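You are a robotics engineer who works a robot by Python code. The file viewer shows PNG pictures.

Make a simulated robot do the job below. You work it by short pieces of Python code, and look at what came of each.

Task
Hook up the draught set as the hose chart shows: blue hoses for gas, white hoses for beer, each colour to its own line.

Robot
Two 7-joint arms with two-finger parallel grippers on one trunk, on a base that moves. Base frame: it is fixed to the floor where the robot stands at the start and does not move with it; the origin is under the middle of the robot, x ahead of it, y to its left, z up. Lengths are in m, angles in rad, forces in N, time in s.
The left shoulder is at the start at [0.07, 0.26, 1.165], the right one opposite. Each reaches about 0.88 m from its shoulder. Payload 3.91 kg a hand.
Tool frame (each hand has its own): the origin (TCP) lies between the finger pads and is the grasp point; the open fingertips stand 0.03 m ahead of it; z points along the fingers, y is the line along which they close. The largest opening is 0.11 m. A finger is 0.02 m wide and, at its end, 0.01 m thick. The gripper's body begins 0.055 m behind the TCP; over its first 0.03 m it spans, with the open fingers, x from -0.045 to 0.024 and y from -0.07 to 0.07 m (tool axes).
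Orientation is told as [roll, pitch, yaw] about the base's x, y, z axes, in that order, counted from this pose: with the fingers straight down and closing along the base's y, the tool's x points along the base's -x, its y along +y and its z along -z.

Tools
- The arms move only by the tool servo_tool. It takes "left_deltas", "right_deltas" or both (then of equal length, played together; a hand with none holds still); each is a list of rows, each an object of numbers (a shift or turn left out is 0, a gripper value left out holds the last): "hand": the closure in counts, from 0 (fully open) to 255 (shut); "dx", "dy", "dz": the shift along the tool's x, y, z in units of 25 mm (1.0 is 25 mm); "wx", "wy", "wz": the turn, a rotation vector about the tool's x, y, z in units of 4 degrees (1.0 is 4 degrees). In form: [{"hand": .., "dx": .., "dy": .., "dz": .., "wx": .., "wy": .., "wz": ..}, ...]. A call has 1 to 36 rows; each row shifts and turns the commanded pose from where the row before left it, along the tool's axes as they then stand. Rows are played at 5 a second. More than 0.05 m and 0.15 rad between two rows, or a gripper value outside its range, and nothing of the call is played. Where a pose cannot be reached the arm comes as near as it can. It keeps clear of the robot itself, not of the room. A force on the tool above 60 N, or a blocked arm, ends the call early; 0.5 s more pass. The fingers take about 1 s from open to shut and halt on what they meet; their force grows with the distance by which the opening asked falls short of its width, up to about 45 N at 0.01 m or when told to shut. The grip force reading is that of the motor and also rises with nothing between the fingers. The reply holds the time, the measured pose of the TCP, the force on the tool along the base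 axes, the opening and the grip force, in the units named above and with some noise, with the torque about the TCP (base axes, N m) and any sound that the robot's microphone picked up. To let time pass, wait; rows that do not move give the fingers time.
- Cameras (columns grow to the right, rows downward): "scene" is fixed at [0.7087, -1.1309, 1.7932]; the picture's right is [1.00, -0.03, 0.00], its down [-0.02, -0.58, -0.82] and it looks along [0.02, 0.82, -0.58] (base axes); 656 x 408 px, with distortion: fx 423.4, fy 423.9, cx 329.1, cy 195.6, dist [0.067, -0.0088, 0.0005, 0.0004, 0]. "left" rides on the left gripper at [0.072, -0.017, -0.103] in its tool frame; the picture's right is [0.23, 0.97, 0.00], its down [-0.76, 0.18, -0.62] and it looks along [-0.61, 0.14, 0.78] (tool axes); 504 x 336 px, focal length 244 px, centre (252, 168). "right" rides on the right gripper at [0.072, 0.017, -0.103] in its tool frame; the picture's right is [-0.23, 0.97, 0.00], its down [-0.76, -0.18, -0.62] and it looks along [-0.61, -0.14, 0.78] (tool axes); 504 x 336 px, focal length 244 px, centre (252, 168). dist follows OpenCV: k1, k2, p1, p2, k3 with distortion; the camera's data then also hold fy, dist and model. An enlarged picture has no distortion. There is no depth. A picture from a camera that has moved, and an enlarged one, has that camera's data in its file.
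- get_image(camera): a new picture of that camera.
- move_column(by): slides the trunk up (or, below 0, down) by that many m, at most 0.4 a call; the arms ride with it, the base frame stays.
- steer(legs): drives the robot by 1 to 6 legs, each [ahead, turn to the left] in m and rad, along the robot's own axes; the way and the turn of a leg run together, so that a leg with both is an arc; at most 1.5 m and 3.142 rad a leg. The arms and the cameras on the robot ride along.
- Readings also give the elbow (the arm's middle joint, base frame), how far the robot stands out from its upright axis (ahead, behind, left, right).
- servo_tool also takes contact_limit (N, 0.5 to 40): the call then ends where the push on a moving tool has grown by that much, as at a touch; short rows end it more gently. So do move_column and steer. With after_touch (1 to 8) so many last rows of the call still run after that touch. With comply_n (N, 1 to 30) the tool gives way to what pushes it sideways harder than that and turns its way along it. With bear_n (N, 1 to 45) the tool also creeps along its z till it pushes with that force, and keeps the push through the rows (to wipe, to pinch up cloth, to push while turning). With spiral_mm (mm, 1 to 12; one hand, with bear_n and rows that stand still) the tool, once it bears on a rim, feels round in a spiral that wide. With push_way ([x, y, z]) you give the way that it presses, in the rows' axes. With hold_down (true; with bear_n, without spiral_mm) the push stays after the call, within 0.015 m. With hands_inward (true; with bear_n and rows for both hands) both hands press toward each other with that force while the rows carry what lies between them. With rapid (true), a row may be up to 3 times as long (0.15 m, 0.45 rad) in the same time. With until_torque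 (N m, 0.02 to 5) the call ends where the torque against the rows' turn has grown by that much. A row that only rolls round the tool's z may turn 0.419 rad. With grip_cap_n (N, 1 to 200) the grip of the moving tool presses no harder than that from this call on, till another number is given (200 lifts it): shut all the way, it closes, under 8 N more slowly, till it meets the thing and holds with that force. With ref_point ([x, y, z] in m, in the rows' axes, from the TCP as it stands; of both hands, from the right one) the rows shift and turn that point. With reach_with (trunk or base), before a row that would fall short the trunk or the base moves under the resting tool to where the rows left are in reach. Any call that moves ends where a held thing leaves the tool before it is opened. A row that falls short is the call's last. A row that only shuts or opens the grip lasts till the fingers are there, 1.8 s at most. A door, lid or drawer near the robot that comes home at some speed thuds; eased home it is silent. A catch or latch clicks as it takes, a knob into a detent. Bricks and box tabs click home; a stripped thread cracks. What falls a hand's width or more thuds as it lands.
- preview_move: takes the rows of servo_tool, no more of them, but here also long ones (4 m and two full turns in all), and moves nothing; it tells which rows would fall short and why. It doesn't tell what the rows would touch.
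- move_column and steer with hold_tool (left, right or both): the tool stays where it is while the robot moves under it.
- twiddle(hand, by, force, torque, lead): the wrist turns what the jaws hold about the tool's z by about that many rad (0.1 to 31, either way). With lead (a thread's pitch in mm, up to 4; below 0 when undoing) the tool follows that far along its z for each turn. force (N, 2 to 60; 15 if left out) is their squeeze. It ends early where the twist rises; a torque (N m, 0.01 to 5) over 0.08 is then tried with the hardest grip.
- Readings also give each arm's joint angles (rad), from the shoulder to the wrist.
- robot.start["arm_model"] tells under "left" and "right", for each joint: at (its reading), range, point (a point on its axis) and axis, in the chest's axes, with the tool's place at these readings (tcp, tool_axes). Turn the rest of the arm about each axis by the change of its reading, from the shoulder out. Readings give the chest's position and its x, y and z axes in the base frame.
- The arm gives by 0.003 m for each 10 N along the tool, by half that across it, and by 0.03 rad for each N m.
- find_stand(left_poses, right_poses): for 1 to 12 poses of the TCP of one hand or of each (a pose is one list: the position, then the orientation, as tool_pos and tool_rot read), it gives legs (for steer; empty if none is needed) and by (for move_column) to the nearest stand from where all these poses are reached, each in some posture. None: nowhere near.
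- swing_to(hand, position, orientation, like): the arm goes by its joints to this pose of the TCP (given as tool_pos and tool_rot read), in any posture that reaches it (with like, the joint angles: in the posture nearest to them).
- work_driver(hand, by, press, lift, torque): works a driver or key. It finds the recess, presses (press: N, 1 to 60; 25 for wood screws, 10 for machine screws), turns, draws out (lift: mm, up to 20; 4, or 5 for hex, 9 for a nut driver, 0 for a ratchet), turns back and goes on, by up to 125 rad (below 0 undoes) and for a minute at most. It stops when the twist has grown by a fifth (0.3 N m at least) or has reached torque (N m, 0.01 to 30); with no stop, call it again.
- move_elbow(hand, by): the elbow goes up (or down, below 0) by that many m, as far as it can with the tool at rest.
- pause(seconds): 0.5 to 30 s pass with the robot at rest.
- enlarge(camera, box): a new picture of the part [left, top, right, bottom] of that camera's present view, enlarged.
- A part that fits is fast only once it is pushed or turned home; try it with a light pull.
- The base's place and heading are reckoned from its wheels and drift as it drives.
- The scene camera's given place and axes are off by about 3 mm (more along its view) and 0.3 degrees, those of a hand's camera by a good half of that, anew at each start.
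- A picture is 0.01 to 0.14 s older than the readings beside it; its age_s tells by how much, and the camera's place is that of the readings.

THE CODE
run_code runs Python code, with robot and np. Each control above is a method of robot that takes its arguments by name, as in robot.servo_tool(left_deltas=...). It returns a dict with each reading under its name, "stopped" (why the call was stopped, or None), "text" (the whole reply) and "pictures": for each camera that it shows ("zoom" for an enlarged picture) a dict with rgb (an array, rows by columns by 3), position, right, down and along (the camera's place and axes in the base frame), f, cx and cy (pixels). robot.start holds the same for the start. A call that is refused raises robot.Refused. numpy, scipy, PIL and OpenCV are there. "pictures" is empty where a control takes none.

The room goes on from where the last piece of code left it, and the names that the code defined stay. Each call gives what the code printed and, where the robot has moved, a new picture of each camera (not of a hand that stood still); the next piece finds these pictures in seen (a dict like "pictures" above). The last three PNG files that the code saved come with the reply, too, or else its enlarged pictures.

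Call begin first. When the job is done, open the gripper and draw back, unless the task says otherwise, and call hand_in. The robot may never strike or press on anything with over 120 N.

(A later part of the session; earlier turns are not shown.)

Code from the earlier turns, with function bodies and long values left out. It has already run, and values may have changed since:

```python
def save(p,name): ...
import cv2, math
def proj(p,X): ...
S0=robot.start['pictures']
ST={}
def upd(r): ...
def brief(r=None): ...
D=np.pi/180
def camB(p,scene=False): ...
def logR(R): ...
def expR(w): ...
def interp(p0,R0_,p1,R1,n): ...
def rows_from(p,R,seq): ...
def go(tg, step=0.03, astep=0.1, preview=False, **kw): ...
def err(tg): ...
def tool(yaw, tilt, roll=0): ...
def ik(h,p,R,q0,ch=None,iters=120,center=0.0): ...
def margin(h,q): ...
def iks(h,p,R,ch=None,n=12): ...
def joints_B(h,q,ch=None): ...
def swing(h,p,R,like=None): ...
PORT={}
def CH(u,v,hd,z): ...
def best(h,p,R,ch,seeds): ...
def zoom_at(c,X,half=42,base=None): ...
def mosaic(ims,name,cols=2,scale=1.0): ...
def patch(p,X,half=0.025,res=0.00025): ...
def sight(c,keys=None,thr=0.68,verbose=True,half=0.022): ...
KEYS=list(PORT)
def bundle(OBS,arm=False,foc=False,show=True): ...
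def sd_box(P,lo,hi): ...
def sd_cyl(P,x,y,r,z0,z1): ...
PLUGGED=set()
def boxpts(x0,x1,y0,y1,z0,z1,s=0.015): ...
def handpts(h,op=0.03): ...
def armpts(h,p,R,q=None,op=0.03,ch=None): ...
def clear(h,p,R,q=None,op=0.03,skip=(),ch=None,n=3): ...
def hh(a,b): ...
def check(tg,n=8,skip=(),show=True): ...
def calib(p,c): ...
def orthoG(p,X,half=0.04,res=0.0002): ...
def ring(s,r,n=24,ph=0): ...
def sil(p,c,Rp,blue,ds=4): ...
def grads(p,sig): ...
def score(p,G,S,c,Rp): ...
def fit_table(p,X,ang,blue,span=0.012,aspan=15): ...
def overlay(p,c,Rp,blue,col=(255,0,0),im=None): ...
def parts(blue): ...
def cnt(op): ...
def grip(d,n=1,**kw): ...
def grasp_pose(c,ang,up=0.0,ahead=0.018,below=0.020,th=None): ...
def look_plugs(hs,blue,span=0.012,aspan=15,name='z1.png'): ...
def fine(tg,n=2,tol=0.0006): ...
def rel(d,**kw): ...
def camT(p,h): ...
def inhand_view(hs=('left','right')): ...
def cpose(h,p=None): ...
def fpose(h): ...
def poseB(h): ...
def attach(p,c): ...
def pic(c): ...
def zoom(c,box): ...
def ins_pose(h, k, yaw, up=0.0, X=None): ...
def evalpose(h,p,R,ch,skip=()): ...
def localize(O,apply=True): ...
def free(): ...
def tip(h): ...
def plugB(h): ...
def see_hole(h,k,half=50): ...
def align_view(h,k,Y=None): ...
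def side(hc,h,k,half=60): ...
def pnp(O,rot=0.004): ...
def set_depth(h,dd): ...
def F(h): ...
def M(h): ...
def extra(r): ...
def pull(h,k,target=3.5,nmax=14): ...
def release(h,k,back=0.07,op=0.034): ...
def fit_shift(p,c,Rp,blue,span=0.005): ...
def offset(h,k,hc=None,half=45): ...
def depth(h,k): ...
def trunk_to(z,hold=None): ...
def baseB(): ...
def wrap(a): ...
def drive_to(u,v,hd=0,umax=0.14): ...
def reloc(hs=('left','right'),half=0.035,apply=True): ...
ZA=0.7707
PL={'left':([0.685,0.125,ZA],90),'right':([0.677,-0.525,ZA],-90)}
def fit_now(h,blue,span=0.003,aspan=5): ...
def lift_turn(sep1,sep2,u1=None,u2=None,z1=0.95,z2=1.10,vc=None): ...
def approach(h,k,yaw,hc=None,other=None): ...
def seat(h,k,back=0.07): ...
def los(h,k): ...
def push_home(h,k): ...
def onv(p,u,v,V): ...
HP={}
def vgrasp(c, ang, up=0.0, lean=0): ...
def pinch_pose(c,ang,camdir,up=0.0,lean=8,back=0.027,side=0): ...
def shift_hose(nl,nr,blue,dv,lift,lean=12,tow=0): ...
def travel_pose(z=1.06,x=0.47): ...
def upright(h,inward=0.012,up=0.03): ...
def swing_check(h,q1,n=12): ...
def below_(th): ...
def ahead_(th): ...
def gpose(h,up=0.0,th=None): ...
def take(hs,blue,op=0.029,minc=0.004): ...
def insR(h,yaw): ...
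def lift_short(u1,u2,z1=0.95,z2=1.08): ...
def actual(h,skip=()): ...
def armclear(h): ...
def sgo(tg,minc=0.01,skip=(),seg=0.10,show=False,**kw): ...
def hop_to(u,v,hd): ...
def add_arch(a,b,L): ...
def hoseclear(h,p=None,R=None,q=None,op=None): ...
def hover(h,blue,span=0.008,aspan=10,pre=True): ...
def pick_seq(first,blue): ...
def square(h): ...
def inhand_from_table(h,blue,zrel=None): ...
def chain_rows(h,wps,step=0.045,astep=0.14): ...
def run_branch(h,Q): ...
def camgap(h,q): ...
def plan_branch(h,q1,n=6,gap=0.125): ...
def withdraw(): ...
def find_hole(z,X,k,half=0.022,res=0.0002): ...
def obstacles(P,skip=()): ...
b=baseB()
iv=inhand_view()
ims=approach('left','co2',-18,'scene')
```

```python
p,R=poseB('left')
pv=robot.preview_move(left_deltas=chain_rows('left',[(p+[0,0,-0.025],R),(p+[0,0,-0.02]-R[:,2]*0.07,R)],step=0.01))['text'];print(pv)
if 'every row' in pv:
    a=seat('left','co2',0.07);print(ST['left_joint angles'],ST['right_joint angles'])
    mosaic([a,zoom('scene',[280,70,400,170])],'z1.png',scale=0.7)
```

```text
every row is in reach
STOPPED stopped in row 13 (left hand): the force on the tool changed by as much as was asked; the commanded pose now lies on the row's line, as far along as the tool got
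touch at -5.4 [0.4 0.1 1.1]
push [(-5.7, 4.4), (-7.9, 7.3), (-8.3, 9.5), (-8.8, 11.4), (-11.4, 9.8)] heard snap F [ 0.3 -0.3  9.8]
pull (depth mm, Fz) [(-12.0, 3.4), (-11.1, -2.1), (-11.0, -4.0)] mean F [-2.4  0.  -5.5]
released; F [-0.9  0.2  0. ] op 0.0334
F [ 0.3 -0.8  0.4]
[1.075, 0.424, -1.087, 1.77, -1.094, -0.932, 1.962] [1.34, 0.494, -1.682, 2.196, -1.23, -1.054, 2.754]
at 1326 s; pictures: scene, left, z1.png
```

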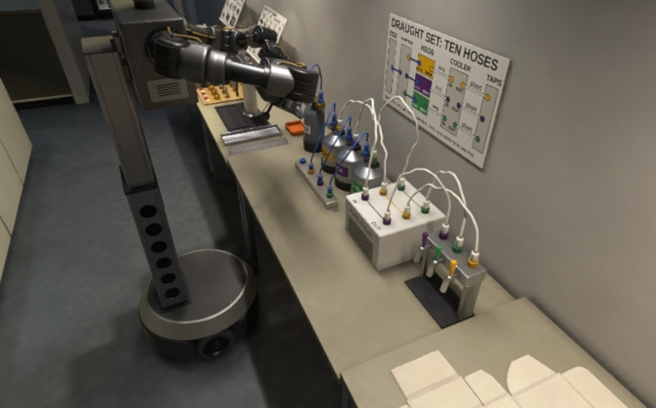

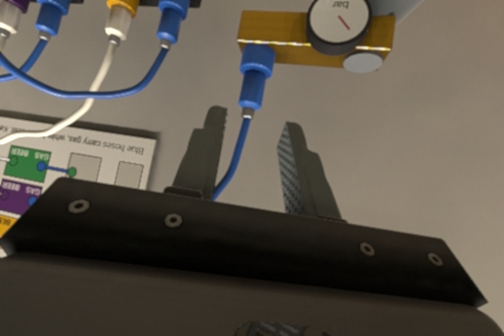

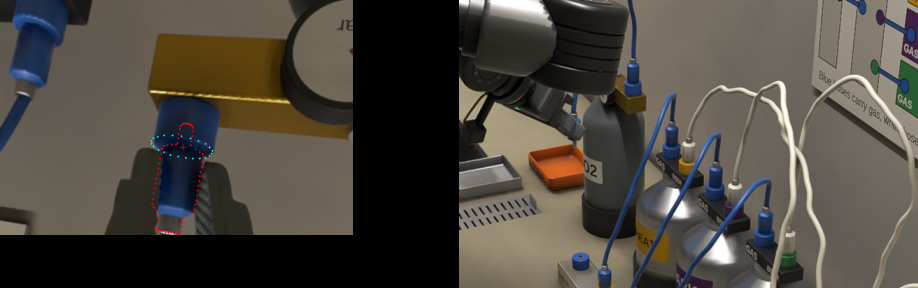

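```python
sgo({'left':([0.80,0.45,1.13],tool(-25,47))},step=0.01,contact_limit=4,show=True)
sgo({'left':([0.76,0.48,1.04],tool(-38,33))},show=True);print(armclear('left'))
sgo({'right':([0.745,0.275,1.0],insR('right',12))},step=0.012,astep=0.06,show=True);print(F('right'),hoseclear('right'))
sgo({'right':ins_pose('right','mB',7,0.07,X=PORT['mB']+[-0.005,0,0])},step=0.01,astep=0.06,contact_limit=6);print(F('right'),armclear('right'),hoseclear('right'))
ims=approach('right','mB',7,'left');print(F('right'),armclear('right'))
mosaic(ims+inhand_view(['right']),'z1.png',cols=3,scale=0.7);save(zoom('scene',[270,70,410,210]),'z2.png')
```

```text
clear {'left': (0.043, 'co2', 'finger')} hands (0.121, 'body', 'body') ikerr {'left': 0.0} margin {'left': 0.34}
clear {'left': (0.081, 'tower', 'elbow')} hands (0.151, 'body', 'body') ikerr {'left': 0.0} margin {'left': 0.34}
(0.082, 'tower', 'elbow')
clear {'right': (0.12, 'mY', 'finger')} hands (0.087, 'body', 'body') ikerr {'right': 0.0} margin {'right': 0.07}
[-0.6  0.2 -0.3] [(0.075, 'kYg-mY', 'finger'), (0.135, 'kPg-mP', 'body')]
[ 0.3  0.1 -0.2] (0.216, 'mY', 'j5') [(0.044, 'kYg-mY', 'body'), (0.128, 'kPg-mP', 'body')]
right mB own lat -1.6 dep 0.8 (s 0.96, hole-map [-0.1  2.3]); side -1.3 (plug shift [-0.6 -0.6 -0.6] s 0.19, hole s 0.96) -> offset [ 2.1 -1.5] height 25.3
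right mB own lat -0.5 dep -0.3 (s 0.79, hole-map [-0.5  0.8]); side -1.5 (plug shift [-1.5 -0.   1.7] s 0.26, hole s 0.82) -> offset [ 1.6 -0.4] height 8.5
[-0.1 -0.2 -0.4] (0.165, 'mY', 'j5')
at 1343 s; pictures: scene, right, left, z1.png, z2.png
```

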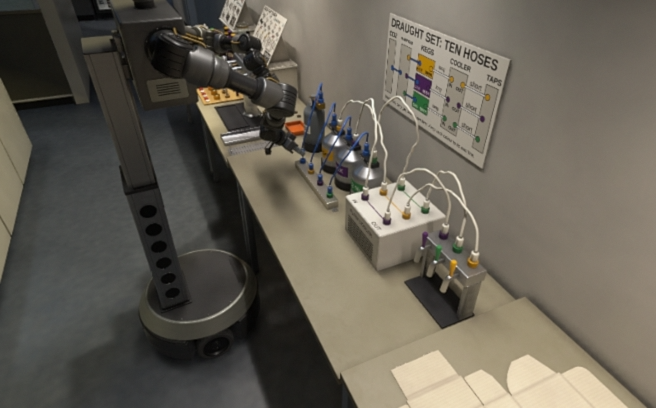

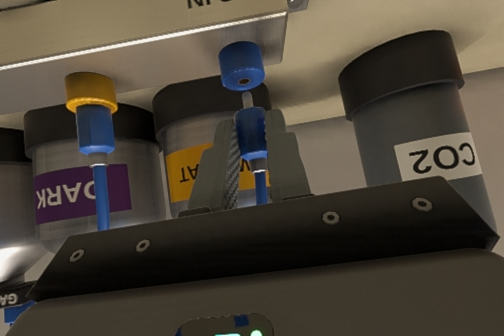

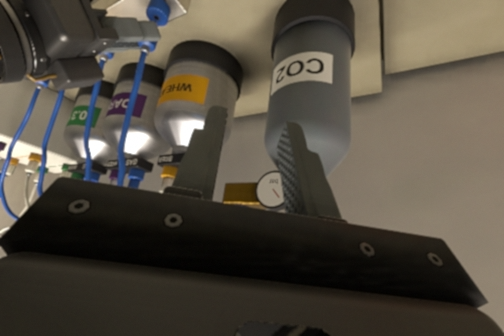

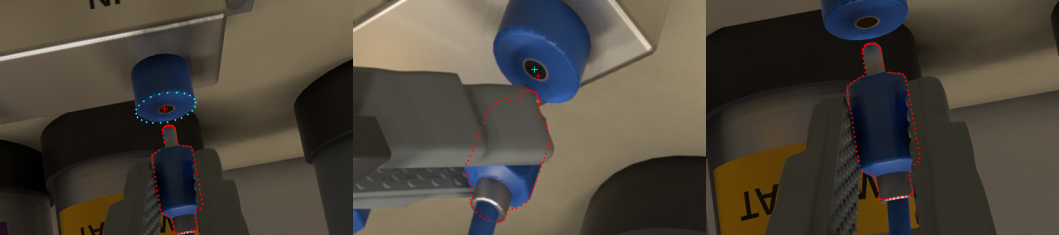

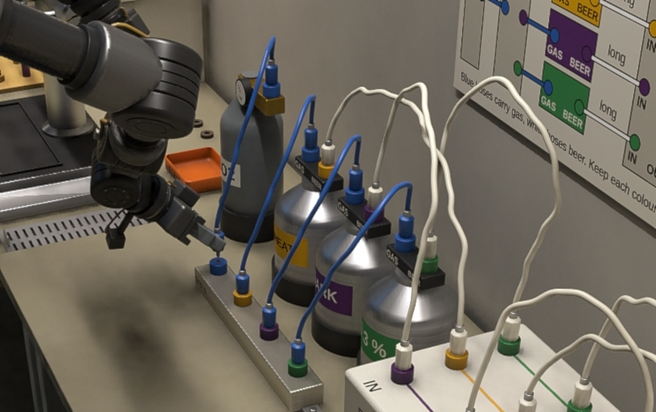

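```python
upd(robot.pause(seconds=0.5));o,hz,s,ims=offset('right','mB','scene',half=55)
if np.abs(o).max()<0.003: rel({'right':[-o[0],-o[1],0]})
a=seat('right','mB',0.08);add_arch('co2','mB',0.41)
mosaic([ims[1][40:376,80:584],a],'z1.png',scale=0.7);print(sorted(PLUGGED),len(PLUGGED))
```

```text
right mB own lat 0.2 dep -3.2 (s 0.77, hole-map [1.7 1.6]); side 0.2 (plug shift [ 1.9 -1.3 -0.2] s 0.41, hole s 0.79) -> offset [-0.2  0.2] height 9.2
STOPPED stopped in row 8 (right hand): the force on the tool changed by as much as was asked; the commanded pose now lies on the row's line, as far along as the tool got
touch at -2.6 [ 0.4  2.3 -0.9]
push [(-3.9, 3.0), (-5.0, 4.3), (-7.2, 2.8), (-7.9, 5.4), (-8.3, 8.7), (-8.1, 11.4), (-11.4, 10.6), (-13.2, 10.8)] heard snap F [ 0.8 -2.5 10.8]
pull (depth mm, Fz) [(-13.4, 2.5), (-13.0, -2.5), (-12.8, -5.3)] mean F [-1.5 -0.2 -6.4]
released; F [-0.  -0.1  0.2] op 0.0338
F [-0.3  0.6 -0.4]
['co2', 'iG', 'iP', 'iY', 'kGb', 'kGg', 'kPb', 'kPg', 'kYb', 'kYg', 'mB', 'mG', 'mP', 'mY', 'oG', 'oP', 'oY', 'tG', 'tP', 'tY'] 20
at 1360 s; pictures: scene, right, z1.png
```

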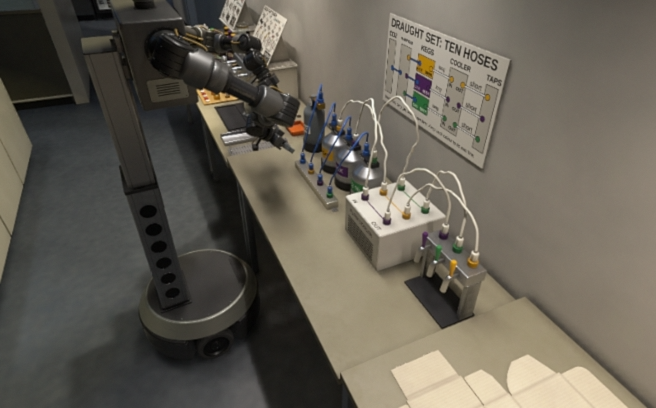

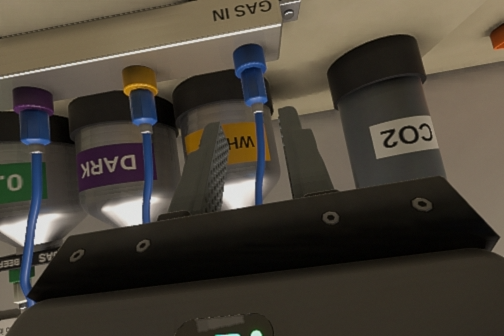

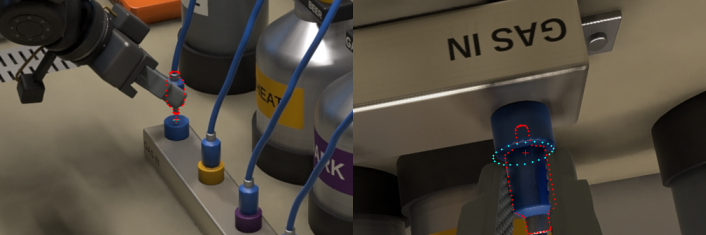

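```python
sgo({'left':([0.71,0.48,1.05],tool(-40,38)),'right':([0.70,0.17,1.0],tool(30,45))},step=0.015,contact_limit=5,show=True)
trunk_to(1.43);b=baseB();upd(robot.steer(legs=[[-0.25,0],[0,(-12-b[2])*D]]));grip({'left':0.11,'right':0.11})
upd(robot.pause(seconds=8));brief()
save(zoom('scene',[285,75,420,215]),'z1.png');save(zoom('scene',[345,150,495,300]),'z2.png')
now=pic('scene')['rgb'].astype(float);old=S0['scene']['rgb'].astype(float)
d=np.clip(np.abs(cv2.GaussianBlur(now,(0,0),0.8)-cv2.GaussianBlur(old,(0,0),0.8))*3,0,255)
mosaic([old,now,d,zoom('scene',[375,5,520,175])],'z3.png')
```

```text
clear {'left': (0.078, 'tower', 'elbow'), 'right': (0.05, 'mB', 'finger')} hands (0.133, 'finger', 'body') ikerr {'left': 0.0, 'right': 0.0} margin {'left': 0.36, 'right': 0.02}
left [0.3371 0.494  1.0734] [ 0.003 -0.669 -0.574] F [0.1, -0.5, 0.3] op 0.1099 gf 0.2 q [0.831, 0.799, -1.084, 2.124, -1.011, -0.66, 1.648]
right [0.3656 0.1857 1.0229] [-0.004 -0.781  0.65 ] F [-0.5, -0.4, -0.1] op 0.1102 gf 0.1 q [1.377, 0.557, -2.361, 2.157, 0.15, -1.075, 1.754]
t 1380.5 stopped None base [-0.1063, 0.2394, 0.179] chest [-0.1106, 0.2357, 1.4255]
at 1381 s; pictures: scene, right, left, z1.png, z2.png, z3.png
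```

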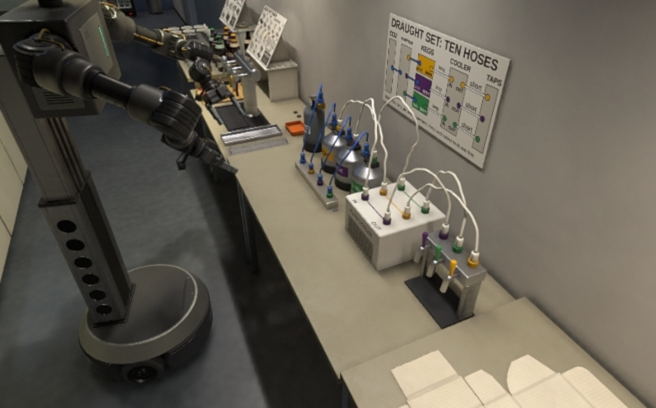

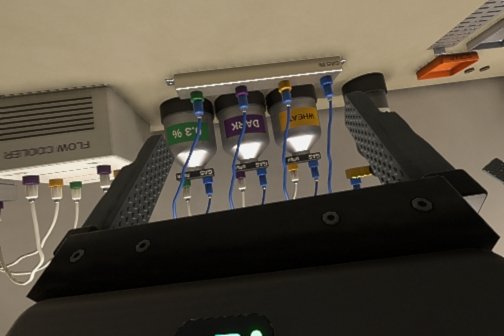

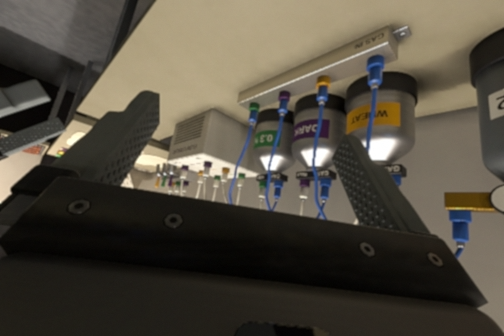

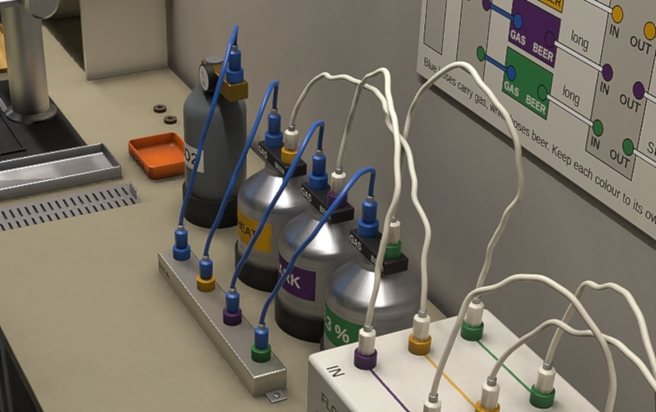

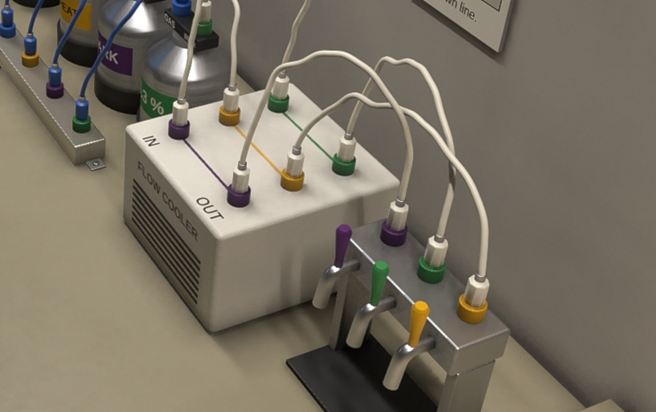

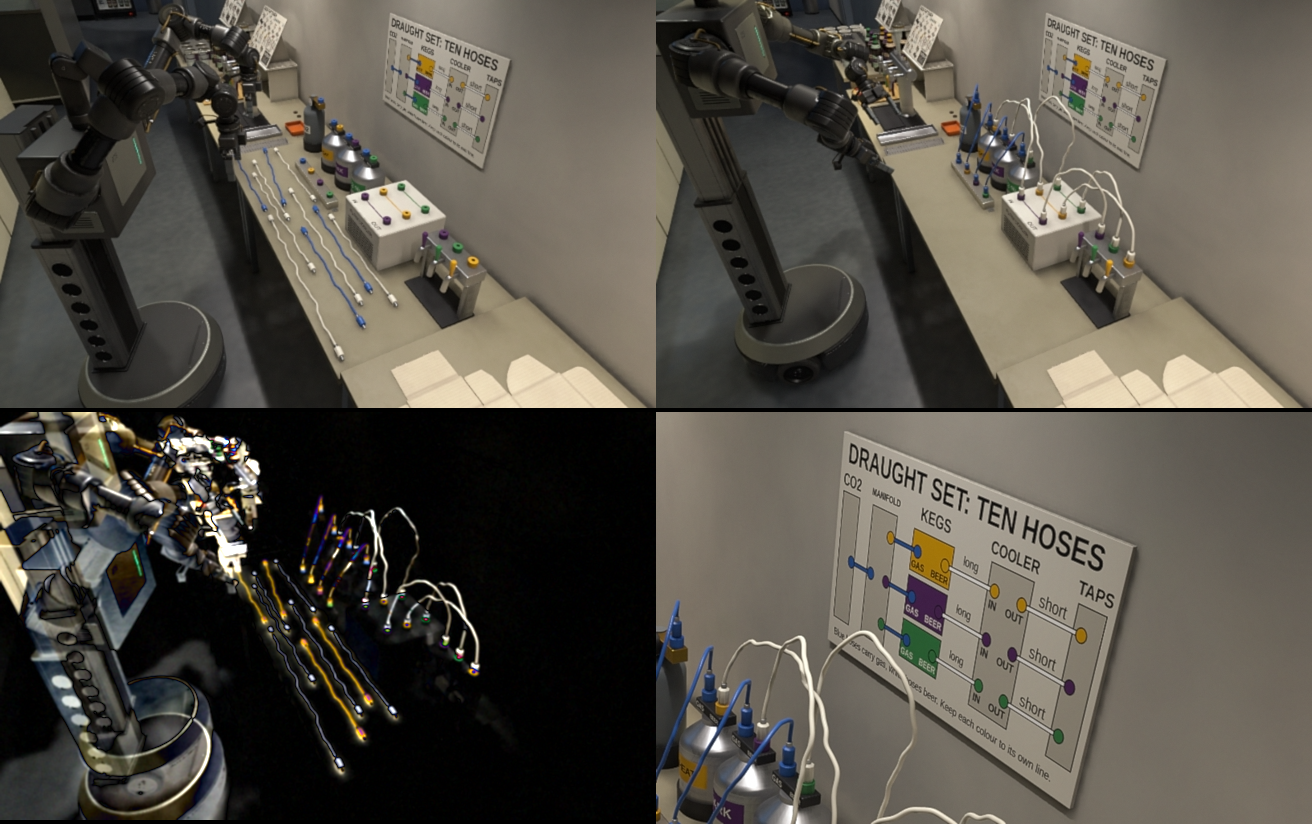

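```python
ims=[];base=pic('scene')
for k in KEYS:
    z_=zoom_at('scene',PORT[k]+[0,0,0.01],half=55,base=base);u,v=proj(z_,PORT[k]+[0,0,0.01]);u,v=int(u),int(v)
    im=cv2.resize(np.ascontiguousarray(z_['rgb'][v-55:v+55,u-42:u+42]).astype(np.uint8),None,fx=1.6,fy=1.6,interpolation=cv2.INTER_CUBIC);cv2.putText(im,k,(2,12),0,0.45,(255,255,0),1);ims.append(im)
mosaic(ims,'z1.png',cols=7)
```

```text
at 1381 s; pictures: z1.png
```

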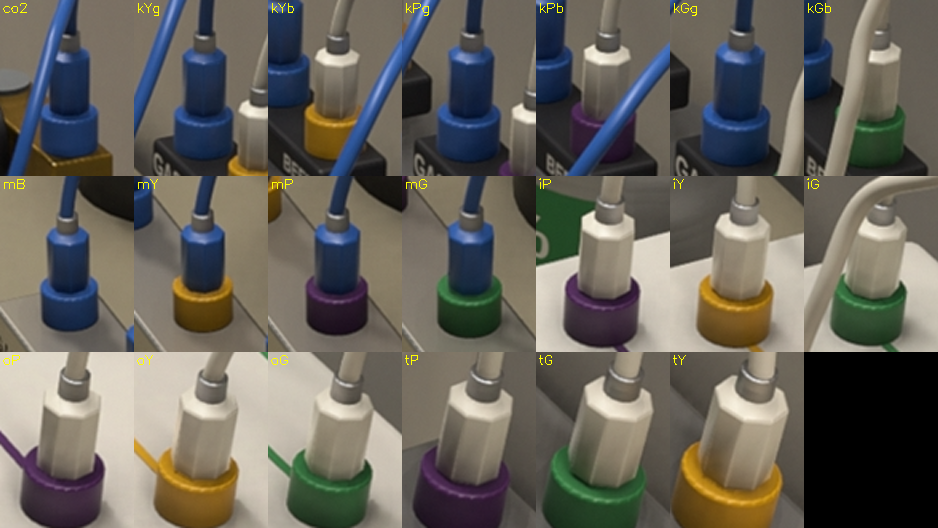

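Request:
hand_in()

```text
Handed in.
```

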